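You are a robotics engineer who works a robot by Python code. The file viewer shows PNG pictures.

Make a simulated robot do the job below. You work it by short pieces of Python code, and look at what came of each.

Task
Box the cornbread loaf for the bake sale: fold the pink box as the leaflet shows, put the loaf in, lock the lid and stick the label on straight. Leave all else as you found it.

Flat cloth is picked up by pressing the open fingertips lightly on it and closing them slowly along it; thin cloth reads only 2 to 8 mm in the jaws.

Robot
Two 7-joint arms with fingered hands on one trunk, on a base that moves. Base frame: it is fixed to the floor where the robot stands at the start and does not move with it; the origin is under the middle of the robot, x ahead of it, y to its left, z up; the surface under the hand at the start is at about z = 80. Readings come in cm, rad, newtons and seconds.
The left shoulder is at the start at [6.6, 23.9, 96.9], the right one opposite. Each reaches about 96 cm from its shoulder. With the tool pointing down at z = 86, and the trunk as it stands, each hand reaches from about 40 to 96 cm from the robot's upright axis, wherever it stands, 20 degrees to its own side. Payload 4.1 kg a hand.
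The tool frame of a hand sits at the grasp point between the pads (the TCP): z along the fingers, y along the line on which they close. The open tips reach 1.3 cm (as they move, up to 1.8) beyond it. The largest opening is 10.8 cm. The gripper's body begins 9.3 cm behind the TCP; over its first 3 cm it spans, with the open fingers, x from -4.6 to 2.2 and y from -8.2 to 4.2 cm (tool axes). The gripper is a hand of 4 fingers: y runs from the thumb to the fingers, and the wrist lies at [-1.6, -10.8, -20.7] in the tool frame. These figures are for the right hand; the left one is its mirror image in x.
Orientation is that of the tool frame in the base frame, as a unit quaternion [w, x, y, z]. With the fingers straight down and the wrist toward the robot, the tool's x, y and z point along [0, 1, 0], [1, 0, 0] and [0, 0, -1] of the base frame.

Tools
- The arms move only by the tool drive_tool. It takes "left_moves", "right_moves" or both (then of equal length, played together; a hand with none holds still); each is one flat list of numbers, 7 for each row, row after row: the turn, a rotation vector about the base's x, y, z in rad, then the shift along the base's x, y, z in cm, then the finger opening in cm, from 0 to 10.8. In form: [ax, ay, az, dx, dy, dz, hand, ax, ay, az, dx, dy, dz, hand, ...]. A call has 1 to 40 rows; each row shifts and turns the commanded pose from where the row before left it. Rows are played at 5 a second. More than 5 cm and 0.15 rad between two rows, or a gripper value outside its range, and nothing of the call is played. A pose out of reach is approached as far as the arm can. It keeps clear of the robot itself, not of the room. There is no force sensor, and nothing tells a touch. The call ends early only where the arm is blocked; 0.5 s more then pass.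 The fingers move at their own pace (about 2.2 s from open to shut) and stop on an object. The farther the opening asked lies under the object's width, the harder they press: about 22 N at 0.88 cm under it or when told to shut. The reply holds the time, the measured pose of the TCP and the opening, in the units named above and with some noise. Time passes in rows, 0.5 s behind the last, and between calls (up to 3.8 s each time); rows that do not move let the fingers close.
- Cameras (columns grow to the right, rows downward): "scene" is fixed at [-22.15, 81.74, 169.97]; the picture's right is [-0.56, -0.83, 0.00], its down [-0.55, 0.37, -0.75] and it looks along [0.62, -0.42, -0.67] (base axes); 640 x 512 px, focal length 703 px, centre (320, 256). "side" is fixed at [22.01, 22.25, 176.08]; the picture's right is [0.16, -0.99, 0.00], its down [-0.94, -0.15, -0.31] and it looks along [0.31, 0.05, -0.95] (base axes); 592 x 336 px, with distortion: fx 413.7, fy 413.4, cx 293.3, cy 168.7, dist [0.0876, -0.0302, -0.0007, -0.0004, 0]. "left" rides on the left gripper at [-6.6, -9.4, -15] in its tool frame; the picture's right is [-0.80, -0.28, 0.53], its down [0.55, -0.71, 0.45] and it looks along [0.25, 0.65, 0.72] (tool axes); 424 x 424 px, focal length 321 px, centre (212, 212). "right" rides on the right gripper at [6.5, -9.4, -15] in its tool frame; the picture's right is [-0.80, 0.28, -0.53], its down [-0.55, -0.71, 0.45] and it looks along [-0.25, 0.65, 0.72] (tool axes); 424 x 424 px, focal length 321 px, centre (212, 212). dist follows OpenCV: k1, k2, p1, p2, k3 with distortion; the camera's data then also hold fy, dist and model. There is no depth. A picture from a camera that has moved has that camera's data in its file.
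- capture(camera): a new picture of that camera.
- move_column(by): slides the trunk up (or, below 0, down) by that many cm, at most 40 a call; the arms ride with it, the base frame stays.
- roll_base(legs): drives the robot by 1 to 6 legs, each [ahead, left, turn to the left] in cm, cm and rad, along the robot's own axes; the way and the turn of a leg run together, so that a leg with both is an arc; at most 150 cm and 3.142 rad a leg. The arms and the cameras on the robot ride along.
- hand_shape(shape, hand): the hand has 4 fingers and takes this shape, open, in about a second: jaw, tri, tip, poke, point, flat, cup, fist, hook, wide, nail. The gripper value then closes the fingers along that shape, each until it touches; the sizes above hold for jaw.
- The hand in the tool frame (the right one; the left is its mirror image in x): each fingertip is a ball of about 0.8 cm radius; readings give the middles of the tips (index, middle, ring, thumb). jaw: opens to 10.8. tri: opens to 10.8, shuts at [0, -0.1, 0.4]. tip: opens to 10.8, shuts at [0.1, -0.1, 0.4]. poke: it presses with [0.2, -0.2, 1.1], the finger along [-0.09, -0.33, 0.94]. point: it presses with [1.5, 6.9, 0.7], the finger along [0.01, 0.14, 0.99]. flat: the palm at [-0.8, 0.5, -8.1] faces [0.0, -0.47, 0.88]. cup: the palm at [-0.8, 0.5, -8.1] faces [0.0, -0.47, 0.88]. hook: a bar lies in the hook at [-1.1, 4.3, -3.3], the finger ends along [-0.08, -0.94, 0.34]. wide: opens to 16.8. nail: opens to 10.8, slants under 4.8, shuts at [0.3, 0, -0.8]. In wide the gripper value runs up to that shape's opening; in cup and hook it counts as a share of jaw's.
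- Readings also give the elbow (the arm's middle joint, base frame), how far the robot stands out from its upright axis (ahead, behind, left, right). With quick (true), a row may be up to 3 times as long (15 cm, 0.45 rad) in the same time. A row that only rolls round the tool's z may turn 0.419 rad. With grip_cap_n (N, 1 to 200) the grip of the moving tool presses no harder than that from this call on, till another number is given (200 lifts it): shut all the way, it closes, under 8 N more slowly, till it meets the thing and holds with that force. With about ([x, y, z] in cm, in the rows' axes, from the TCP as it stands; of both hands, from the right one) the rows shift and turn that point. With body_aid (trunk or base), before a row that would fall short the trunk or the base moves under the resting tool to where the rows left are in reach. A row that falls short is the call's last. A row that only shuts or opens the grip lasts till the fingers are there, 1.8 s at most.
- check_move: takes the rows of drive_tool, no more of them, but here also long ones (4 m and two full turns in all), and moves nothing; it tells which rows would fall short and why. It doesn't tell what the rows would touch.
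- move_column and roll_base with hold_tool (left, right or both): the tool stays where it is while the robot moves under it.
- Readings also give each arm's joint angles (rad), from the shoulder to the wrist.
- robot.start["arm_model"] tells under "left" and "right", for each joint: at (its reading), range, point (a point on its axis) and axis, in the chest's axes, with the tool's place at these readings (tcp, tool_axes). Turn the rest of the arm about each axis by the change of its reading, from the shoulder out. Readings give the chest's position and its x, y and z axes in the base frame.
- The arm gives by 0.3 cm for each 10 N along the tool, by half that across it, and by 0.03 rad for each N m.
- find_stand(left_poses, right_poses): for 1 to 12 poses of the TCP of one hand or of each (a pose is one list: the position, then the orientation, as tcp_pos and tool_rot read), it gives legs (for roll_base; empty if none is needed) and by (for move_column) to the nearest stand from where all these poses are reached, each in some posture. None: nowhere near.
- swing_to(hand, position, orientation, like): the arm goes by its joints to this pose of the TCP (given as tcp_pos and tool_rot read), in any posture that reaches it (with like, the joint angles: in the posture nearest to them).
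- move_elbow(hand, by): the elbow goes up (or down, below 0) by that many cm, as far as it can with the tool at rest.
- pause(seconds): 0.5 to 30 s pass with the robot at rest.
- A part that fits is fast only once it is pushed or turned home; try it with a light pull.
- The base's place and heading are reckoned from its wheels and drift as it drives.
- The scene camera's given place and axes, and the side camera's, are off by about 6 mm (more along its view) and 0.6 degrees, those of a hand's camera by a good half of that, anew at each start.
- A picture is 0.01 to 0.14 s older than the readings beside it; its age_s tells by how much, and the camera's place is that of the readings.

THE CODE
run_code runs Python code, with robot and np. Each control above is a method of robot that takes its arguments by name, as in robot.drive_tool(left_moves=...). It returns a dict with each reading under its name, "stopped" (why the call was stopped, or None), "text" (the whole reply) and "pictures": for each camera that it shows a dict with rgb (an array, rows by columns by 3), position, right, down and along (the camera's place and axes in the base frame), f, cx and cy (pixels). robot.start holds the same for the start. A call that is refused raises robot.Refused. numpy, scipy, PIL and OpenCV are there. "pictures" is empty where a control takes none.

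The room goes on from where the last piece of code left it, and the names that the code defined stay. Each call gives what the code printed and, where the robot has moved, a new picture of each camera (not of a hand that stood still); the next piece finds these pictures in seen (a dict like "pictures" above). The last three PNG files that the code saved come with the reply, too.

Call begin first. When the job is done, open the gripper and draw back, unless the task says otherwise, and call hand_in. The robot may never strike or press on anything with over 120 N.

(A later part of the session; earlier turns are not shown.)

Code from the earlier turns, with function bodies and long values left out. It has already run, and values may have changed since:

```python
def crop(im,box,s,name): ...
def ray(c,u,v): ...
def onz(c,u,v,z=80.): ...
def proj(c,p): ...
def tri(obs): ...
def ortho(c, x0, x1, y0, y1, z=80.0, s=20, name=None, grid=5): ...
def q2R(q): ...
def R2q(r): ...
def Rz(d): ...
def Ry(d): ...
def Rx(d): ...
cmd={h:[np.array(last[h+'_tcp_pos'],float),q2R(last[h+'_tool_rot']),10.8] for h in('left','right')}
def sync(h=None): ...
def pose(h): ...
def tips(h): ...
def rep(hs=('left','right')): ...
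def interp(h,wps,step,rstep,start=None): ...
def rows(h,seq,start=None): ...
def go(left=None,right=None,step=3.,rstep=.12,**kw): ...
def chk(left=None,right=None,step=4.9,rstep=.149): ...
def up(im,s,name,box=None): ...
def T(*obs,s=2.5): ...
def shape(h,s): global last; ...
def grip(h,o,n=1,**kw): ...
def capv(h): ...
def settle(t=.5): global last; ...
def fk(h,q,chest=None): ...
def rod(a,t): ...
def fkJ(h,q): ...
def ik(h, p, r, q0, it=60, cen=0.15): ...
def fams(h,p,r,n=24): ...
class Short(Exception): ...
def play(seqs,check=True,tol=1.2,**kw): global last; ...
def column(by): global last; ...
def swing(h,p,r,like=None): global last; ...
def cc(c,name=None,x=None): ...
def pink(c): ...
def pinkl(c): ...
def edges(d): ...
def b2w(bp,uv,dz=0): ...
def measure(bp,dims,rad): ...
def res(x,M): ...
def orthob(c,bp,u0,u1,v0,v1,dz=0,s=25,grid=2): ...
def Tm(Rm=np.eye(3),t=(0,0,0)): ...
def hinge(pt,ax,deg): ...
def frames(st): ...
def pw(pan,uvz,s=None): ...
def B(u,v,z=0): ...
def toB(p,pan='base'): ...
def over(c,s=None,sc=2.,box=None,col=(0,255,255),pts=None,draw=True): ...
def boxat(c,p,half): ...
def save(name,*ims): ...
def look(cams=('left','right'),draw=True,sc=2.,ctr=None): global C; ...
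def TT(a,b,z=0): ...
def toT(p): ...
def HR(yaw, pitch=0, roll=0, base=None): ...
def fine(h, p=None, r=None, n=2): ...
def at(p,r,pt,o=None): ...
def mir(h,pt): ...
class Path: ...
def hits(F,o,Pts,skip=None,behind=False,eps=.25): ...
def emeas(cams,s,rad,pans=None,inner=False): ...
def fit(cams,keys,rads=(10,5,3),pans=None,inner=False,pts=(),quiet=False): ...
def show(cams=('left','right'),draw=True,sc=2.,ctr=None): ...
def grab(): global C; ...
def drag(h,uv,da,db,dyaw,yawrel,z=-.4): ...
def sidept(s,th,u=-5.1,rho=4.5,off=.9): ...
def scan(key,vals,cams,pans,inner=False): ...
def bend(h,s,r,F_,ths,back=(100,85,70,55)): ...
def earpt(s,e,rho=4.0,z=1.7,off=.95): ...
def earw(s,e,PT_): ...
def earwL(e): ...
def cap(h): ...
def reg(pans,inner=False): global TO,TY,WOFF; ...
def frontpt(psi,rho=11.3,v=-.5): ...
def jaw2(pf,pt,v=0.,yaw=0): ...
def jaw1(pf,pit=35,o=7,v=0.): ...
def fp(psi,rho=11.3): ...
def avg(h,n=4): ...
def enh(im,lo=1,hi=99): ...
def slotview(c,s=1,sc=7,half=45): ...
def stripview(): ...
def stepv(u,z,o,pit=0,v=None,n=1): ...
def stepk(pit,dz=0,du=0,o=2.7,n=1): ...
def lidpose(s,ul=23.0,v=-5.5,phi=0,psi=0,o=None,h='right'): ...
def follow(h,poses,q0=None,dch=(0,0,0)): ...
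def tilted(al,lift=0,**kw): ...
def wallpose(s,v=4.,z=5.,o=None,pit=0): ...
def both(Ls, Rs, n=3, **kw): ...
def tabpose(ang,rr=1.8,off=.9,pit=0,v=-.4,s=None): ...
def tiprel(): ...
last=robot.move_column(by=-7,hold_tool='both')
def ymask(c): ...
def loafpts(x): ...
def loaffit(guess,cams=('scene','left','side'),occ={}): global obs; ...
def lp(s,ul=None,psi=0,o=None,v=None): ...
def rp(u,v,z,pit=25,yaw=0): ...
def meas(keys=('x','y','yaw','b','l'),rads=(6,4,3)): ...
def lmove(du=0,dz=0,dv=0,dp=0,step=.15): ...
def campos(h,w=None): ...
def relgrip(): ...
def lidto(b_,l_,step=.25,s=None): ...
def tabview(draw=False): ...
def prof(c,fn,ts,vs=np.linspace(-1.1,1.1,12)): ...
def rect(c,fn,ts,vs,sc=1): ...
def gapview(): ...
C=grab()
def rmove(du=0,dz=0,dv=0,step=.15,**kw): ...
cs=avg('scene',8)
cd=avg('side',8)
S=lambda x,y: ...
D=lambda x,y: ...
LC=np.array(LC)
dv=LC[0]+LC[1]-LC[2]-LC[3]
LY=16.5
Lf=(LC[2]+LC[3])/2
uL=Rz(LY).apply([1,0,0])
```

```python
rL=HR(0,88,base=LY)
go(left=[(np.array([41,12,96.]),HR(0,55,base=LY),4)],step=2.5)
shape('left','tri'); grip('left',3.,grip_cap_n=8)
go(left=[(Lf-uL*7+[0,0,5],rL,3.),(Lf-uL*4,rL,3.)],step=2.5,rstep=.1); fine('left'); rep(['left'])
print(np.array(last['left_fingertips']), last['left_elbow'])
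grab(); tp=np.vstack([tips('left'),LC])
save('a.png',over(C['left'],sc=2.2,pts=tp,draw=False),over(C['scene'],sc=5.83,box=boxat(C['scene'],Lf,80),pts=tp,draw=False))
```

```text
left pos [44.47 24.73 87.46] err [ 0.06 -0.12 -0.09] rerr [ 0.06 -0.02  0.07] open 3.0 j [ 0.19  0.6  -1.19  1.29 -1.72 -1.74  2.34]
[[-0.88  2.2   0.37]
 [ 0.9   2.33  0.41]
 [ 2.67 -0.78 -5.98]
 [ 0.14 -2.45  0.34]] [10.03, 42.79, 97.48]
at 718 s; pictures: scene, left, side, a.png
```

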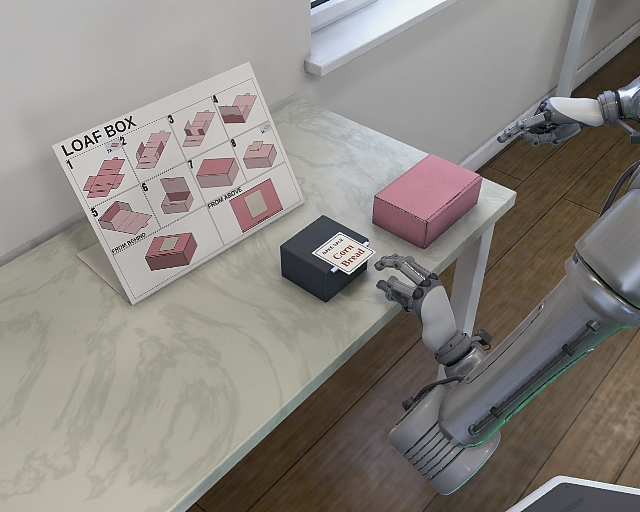

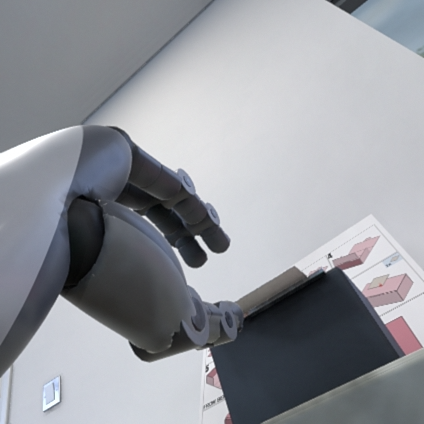

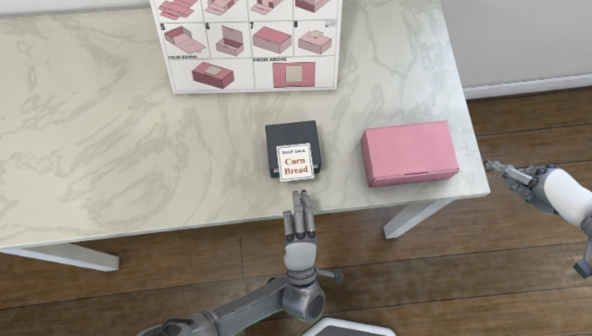

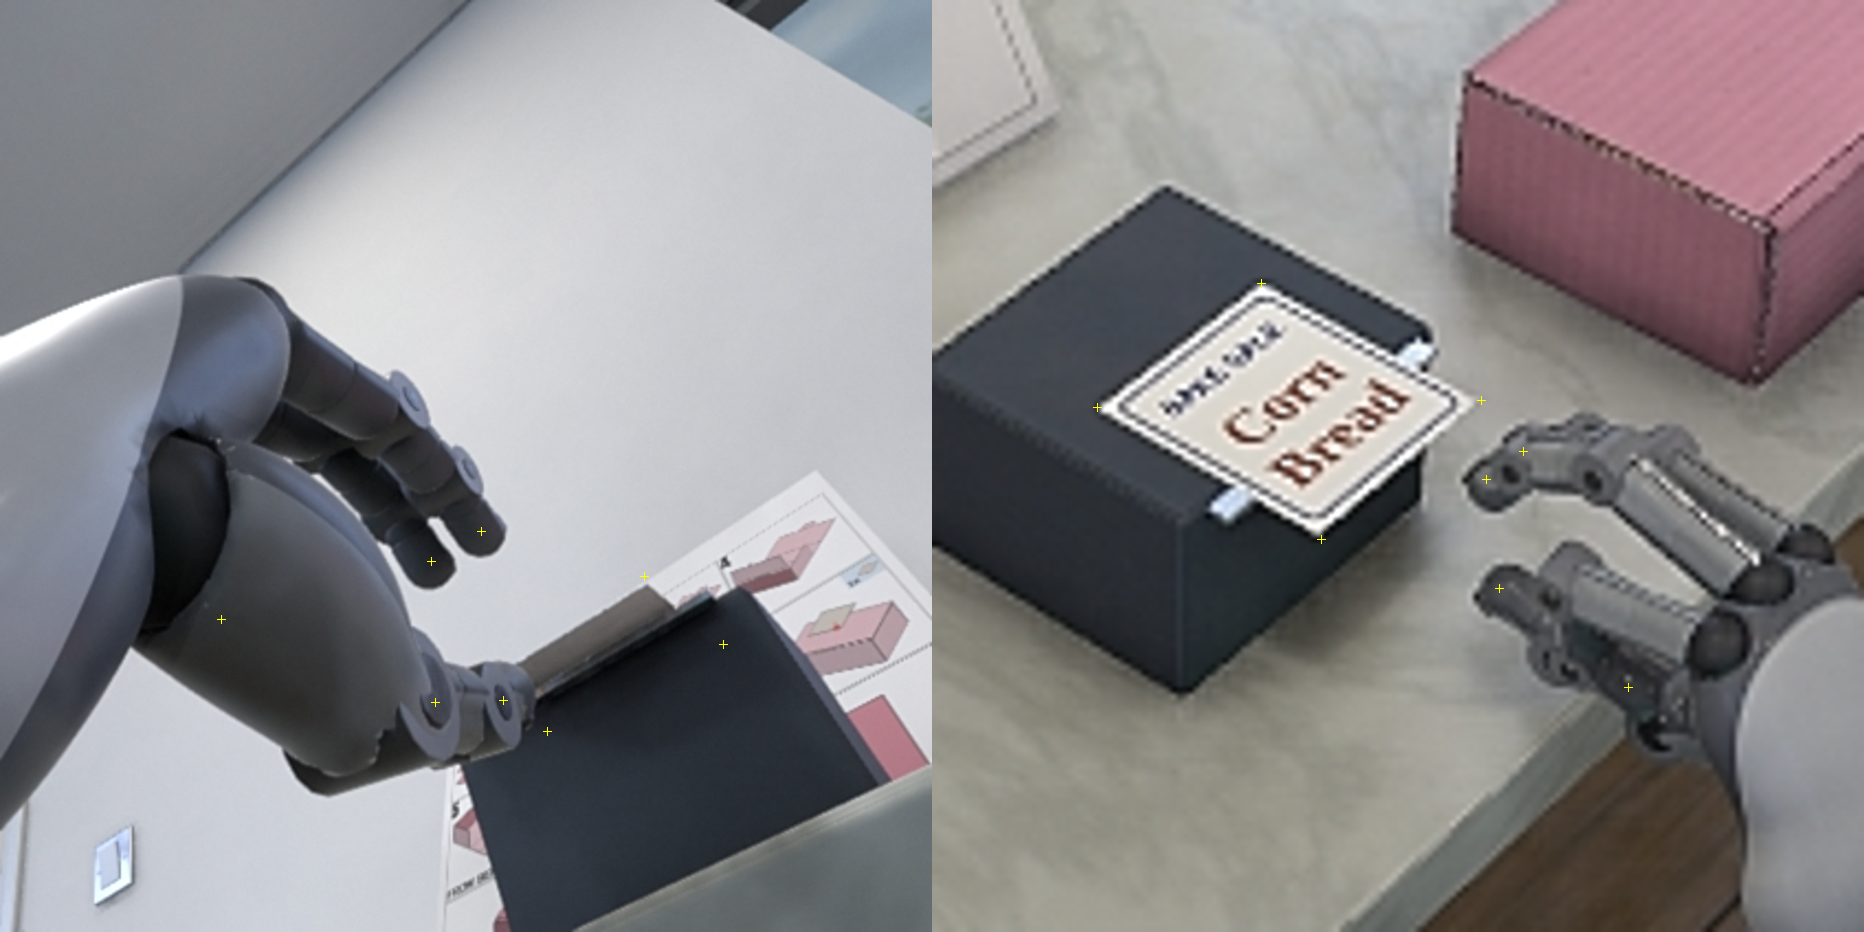

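```python
cl=avg('left',4); 
p,e=tri([(cl,647/2.2,585/2.2),S(712,437),D(1503,614)]); print(p,e)
Lf[2]=87.35
go(left=[(Lf-uL*1.5,rL,1.8)],step=.8); go(left=[(Lf+uL*.55,rL,1.8)],step=.4); fine('left'); rep(['left'])
print(np.array(last['left_fingertips']))
cl2=avg('left',4); cs2=avg('scene',4); cr2=avg('right',4); cd2=avg('side',4); tp=np.vstack([tips('left')[[0,1,3]],LC])
P=pose('left')[0]
save('a.png',enh(over(cl2,sc=5.5,box=boxat(cl2,P,80),pts=tp,draw=False)),over(cs2,sc=8,box=boxat(cs2,Lf,55),pts=tp,draw=False))
save('b.png',over(cr2,sc=2,pts=tp,draw=False),over(cd2,sc=9.42,box=boxat(cd2,Lf,45),pts=tp,draw=False))
```

```text
[49.43 22.27 87.45] [0.1, 0.11, 0.06]
left pos [48.81 26.23 87.27] err [ 0.04  0.09 -0.08] rerr [0.1  0.16 0.11] open 1.79 j [ 0.25  0.59 -1.16  1.2  -1.68 -1.69  2.41]
[[-0.89  1.7   0.38]
 [ 0.79  1.68  0.52]
 [ 2.67 -0.78 -5.98]
 [-0.02 -1.81  0.3 ]]
at 722 s; pictures: scene, left, side, a.png, b.png
```

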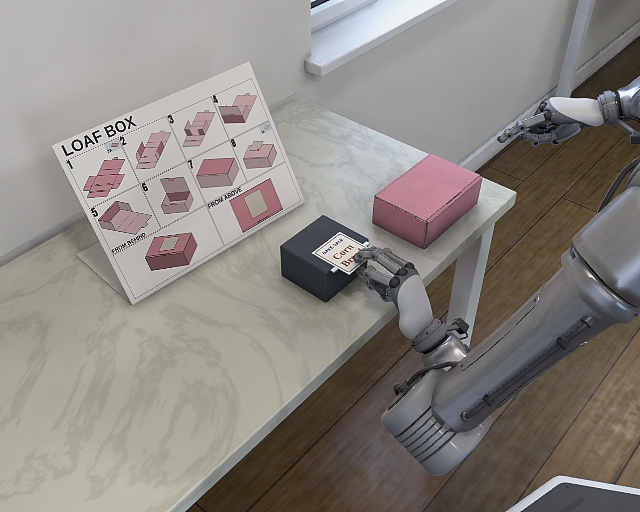

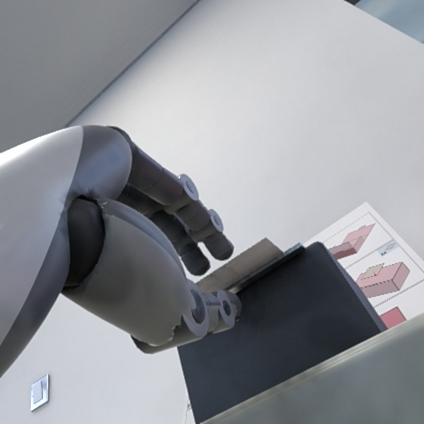

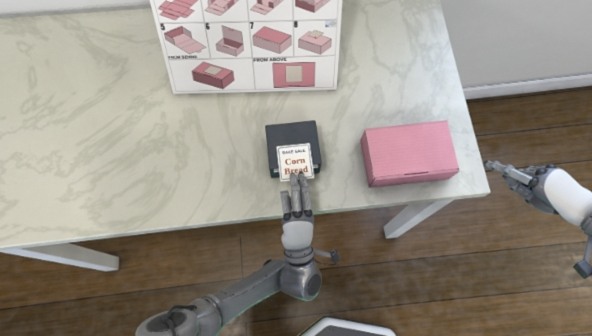

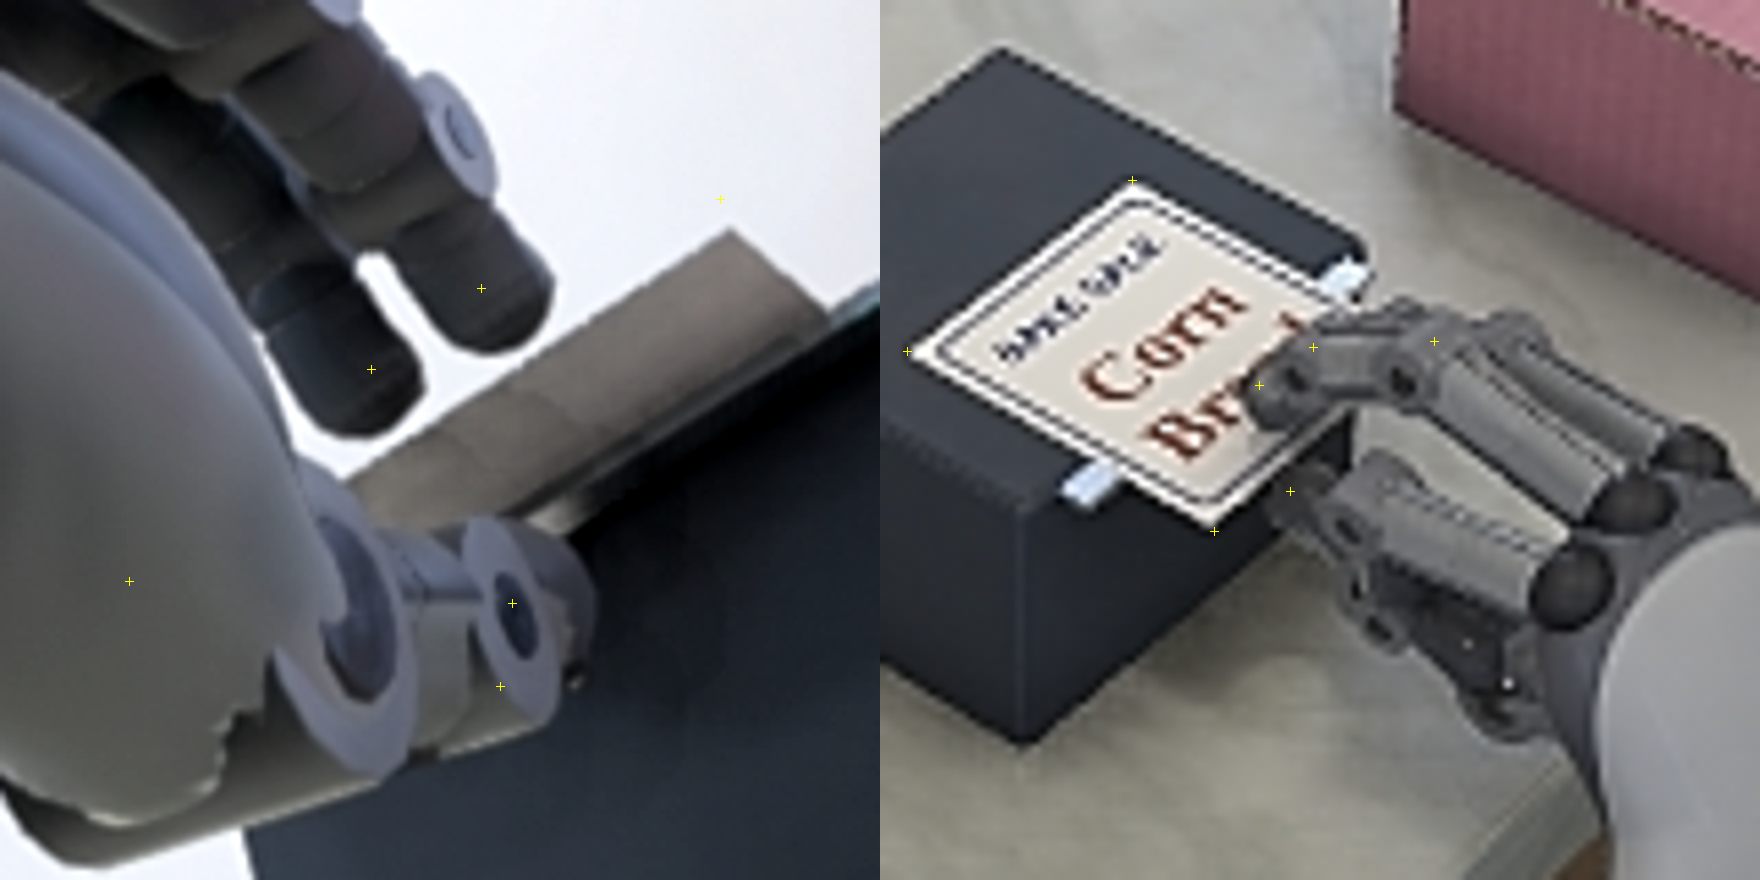

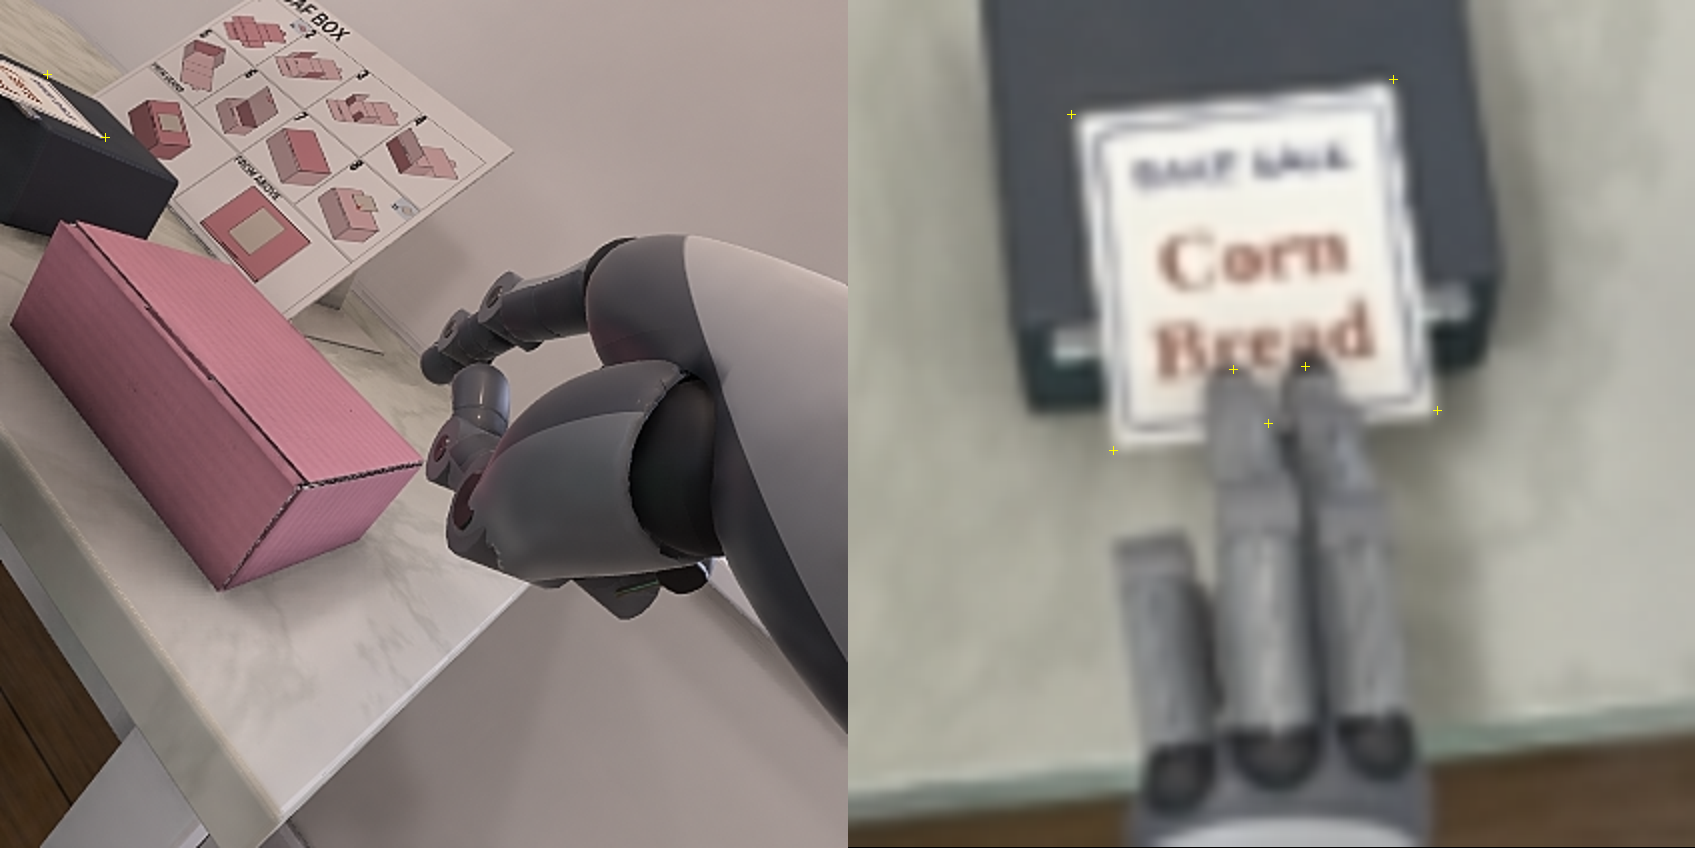

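```python
go(left=[(Lf+uL*.75+[0,0,.1],rL,1.8)],step=.2)
grip('left',0,n=3,grip_cap_n=8); rep(['left']); print(np.array(last['left_fingertips']))
def labview(ctr=None):
    global C
    C={k:avg(k,4) for k in('left','right','scene','side')}
    P=pose('left')[0]; ctr=P+uL*3 if ctr is None else ctr
    save('a.png',enh(over(C['left'],sc=4,box=boxat(C['left'],P,110),draw=False)),over(C['scene'],sc=8,box=boxat(C['scene'],ctr,55),draw=False))
    save('b.png',over(C['right'],sc=2,draw=False),over(C['side'],sc=7.7,box=boxat(C['side'],ctr,55),draw=False))
labview()
```

```text
left pos [49.03 26.22 87.47] err [0.07 0.02 0.02] rerr [0.11 0.04 0.23] open 0.0 j [ 0.25  0.59 -1.16  1.2  -1.68 -1.69  2.41]
[[-1.02  0.56  0.52]
 [ 0.85  0.74  0.49]
 [ 2.76 -0.79 -6.6 ]
 [-0.23 -0.62  0.25]]
at 724 s; pictures: scene, left, side, a.png, b.png
```

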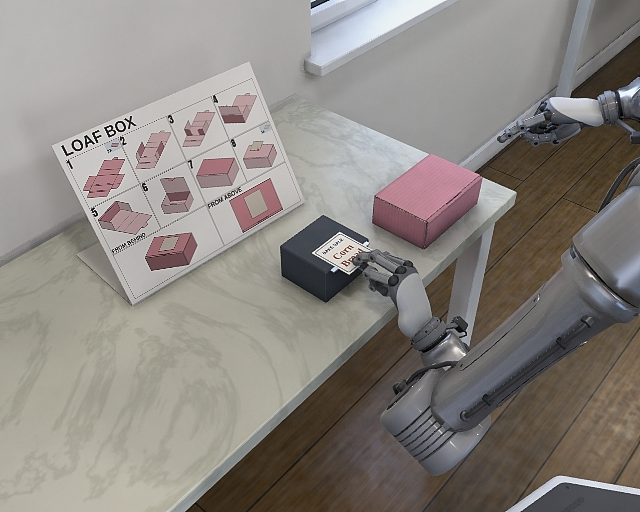

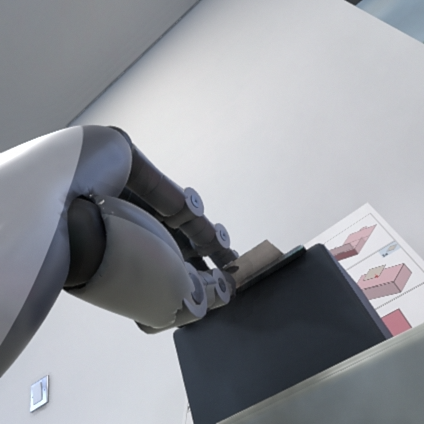

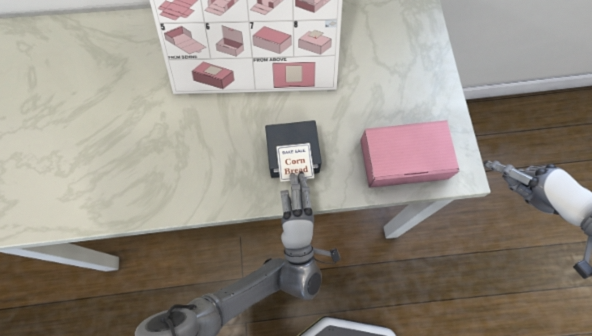

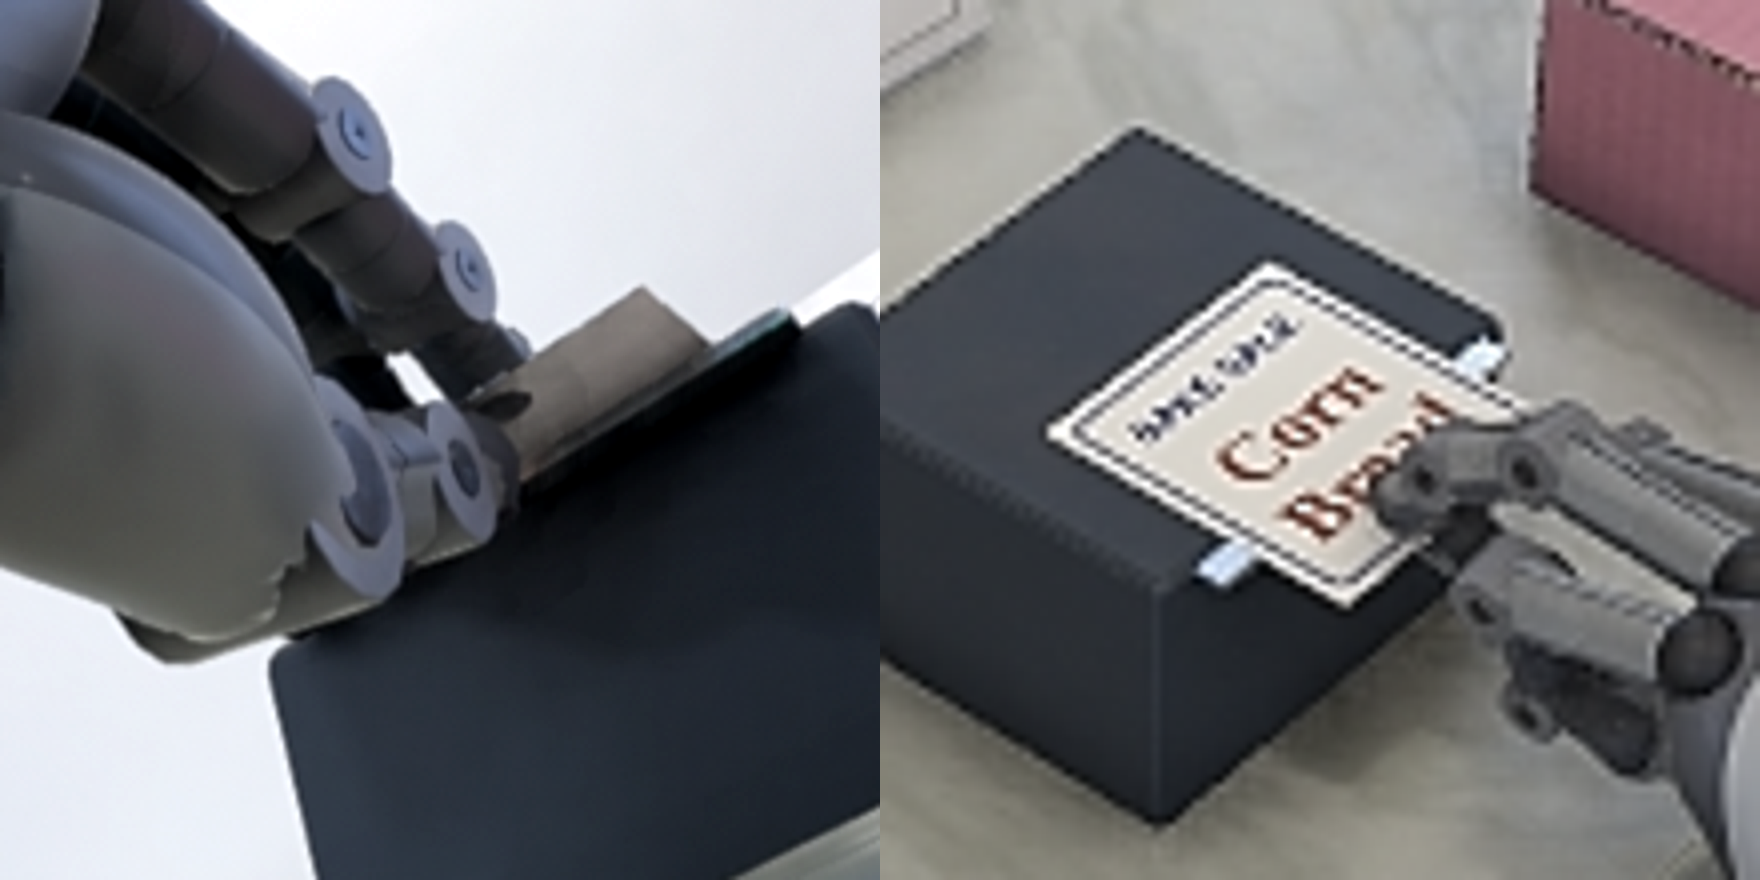

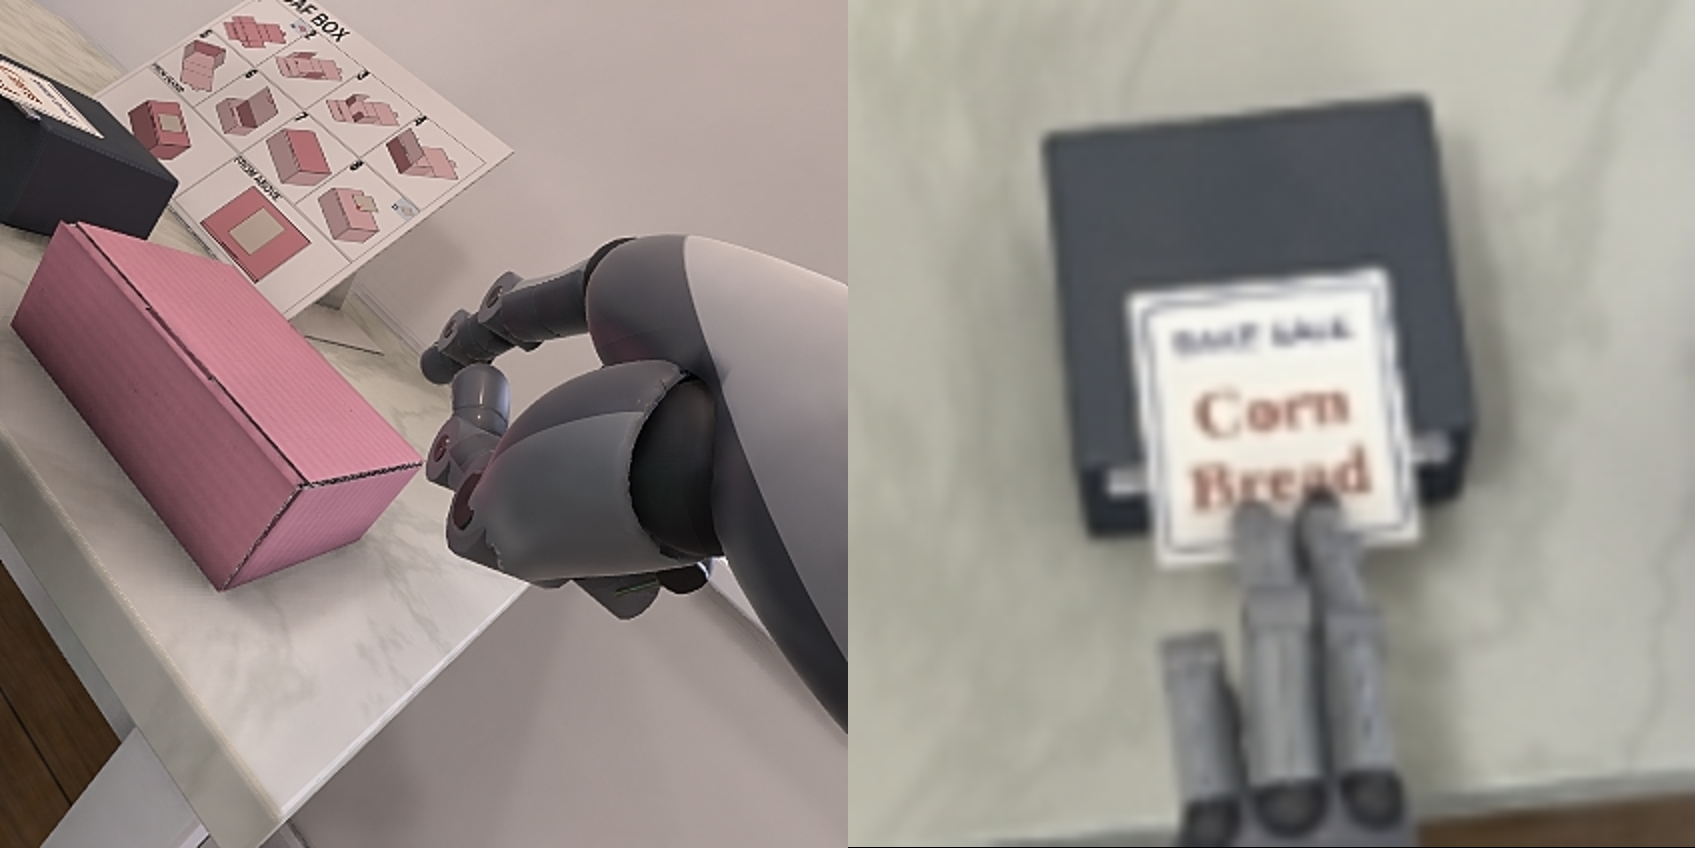

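```python
def lw(d,step=.1,r=None,rstep=.03,**kw):
    p,r_,o_=cmd['left']; go(left=[(p+np.array(d,float),r_ if r is None else r,o_)],step=step,rstep=rstep,**kw)
lw(-uL*.8+[0,0,.5],step=.1); rep(['left']); print(np.array(last['left_fingertips'])); labview()
```

```text
left pos [48.26 25.91 87.83] err [ 0.06 -0.06 -0.12] rerr [0.11 0.04 0.23] open 0.0 j [ 0.24  0.6  -1.16  1.24 -1.69 -1.69  2.39]
[[-1.    0.51  0.42]
 [ 0.97  0.51  0.42]
 [ 2.67 -0.52 -7.13]
 [-0.11 -0.74  0.25]]
at 726 s; pictures: scene, left, side, a.png, b.png
```

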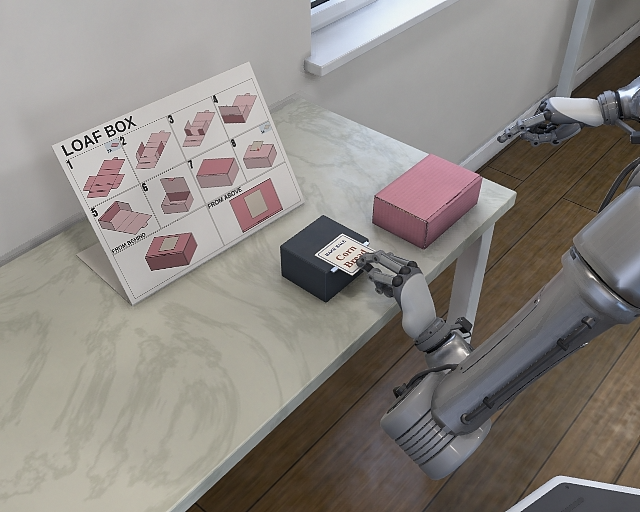

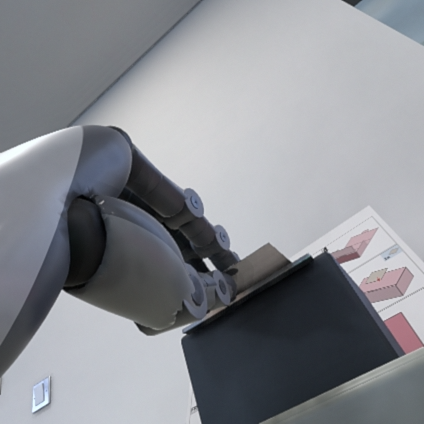

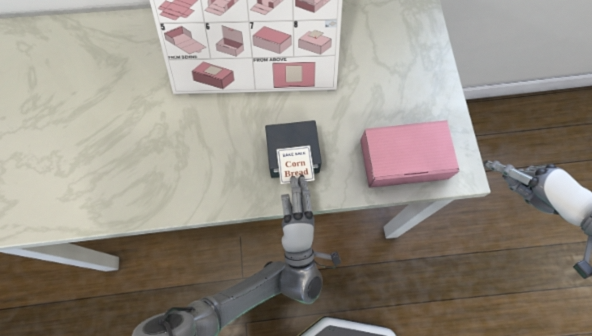

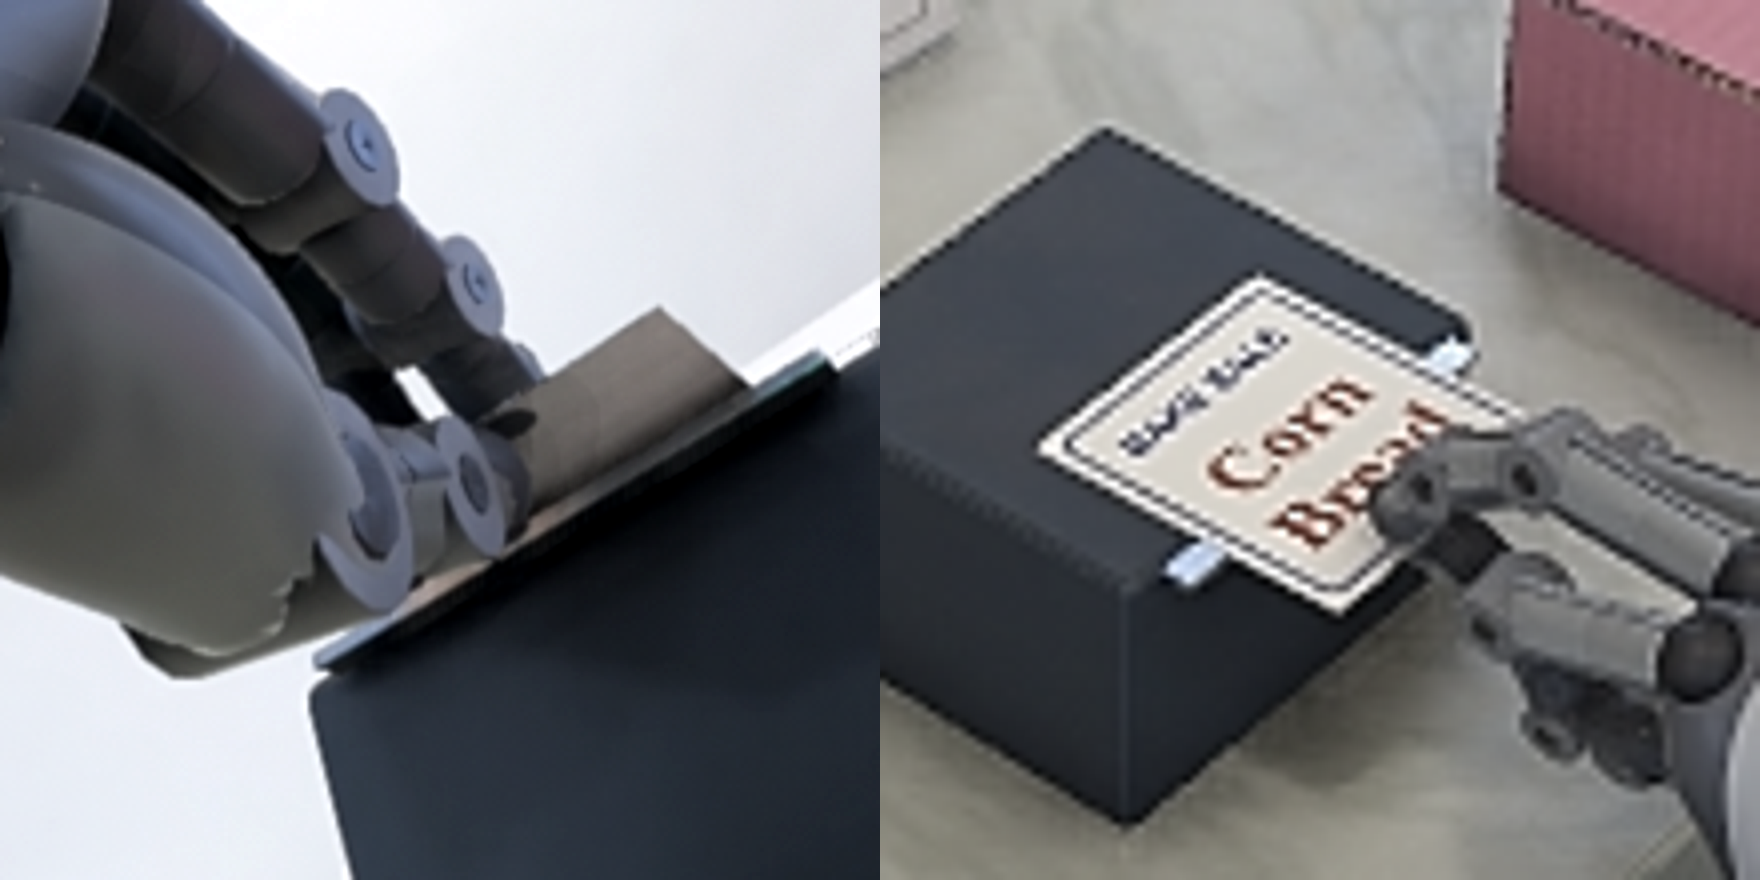

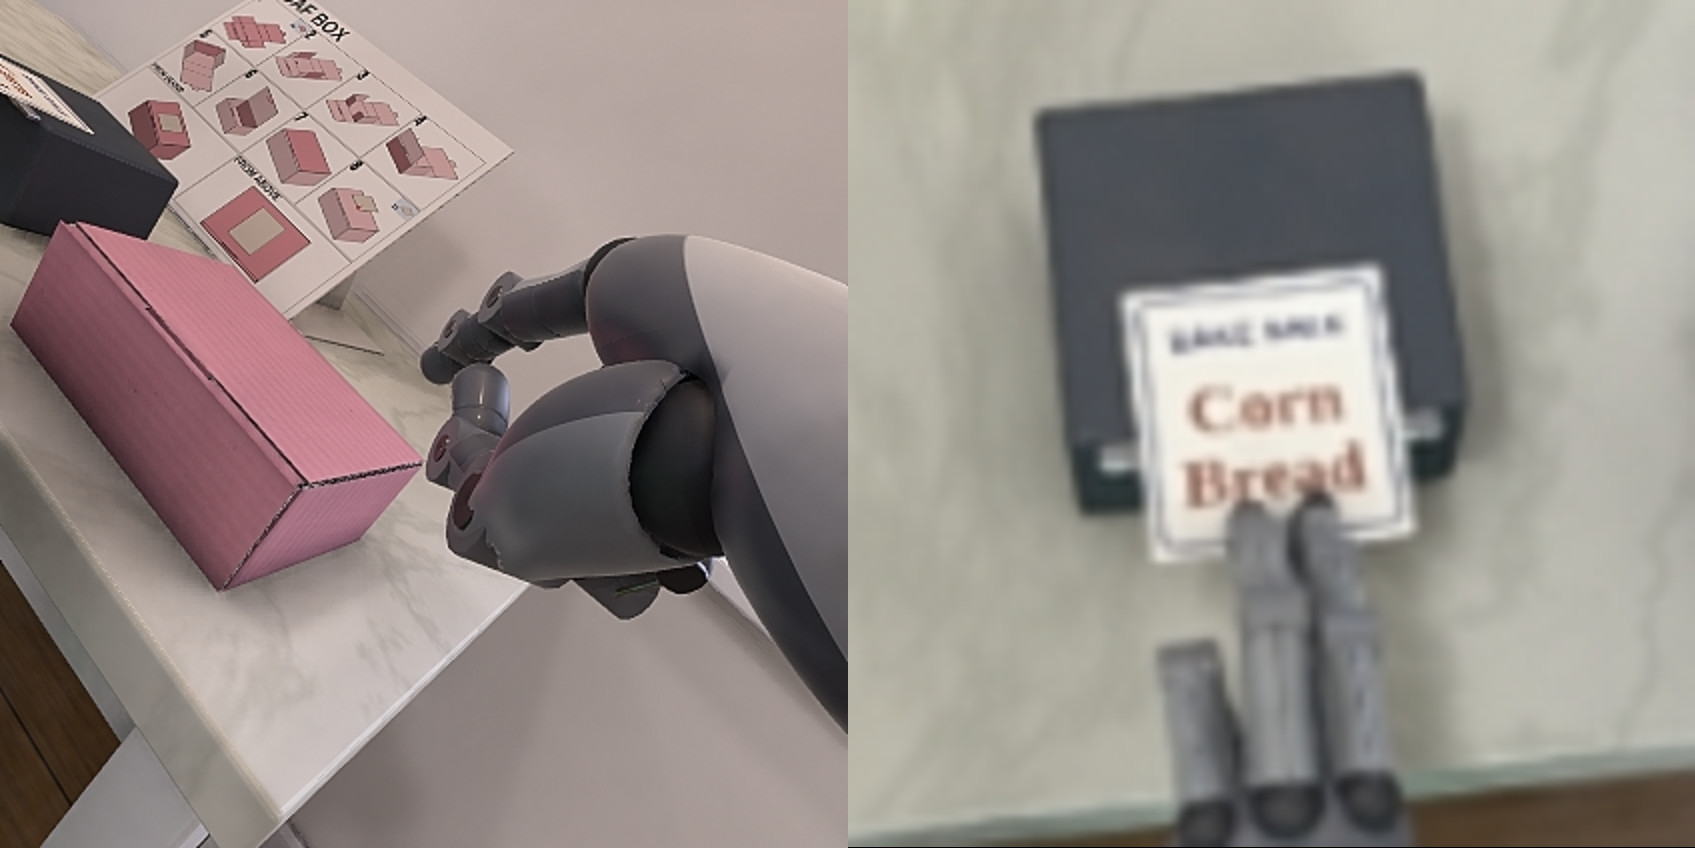

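```python
lw(-uL*.5+[0,0,1.5],step=.2); lw([0,0,3],step=.4); rep(['left']); print(np.array(last['left_fingertips'])); labview()
```

```text
left pos [47.7  25.81 92.54] err [-0.02 -0.02  0.09] rerr [0.02 0.32 0.18] open 0.0 j [ 0.24  0.68 -1.17  1.44 -1.67 -1.67  2.26]
[[-0.76  0.53  0.52]
 [ 0.97  0.63  0.43]
 [ 2.67 -0.52 -7.13]
 [-0.11 -0.74  0.25]]
at 731 s; pictures: scene, left, side, a.png, b.png
```

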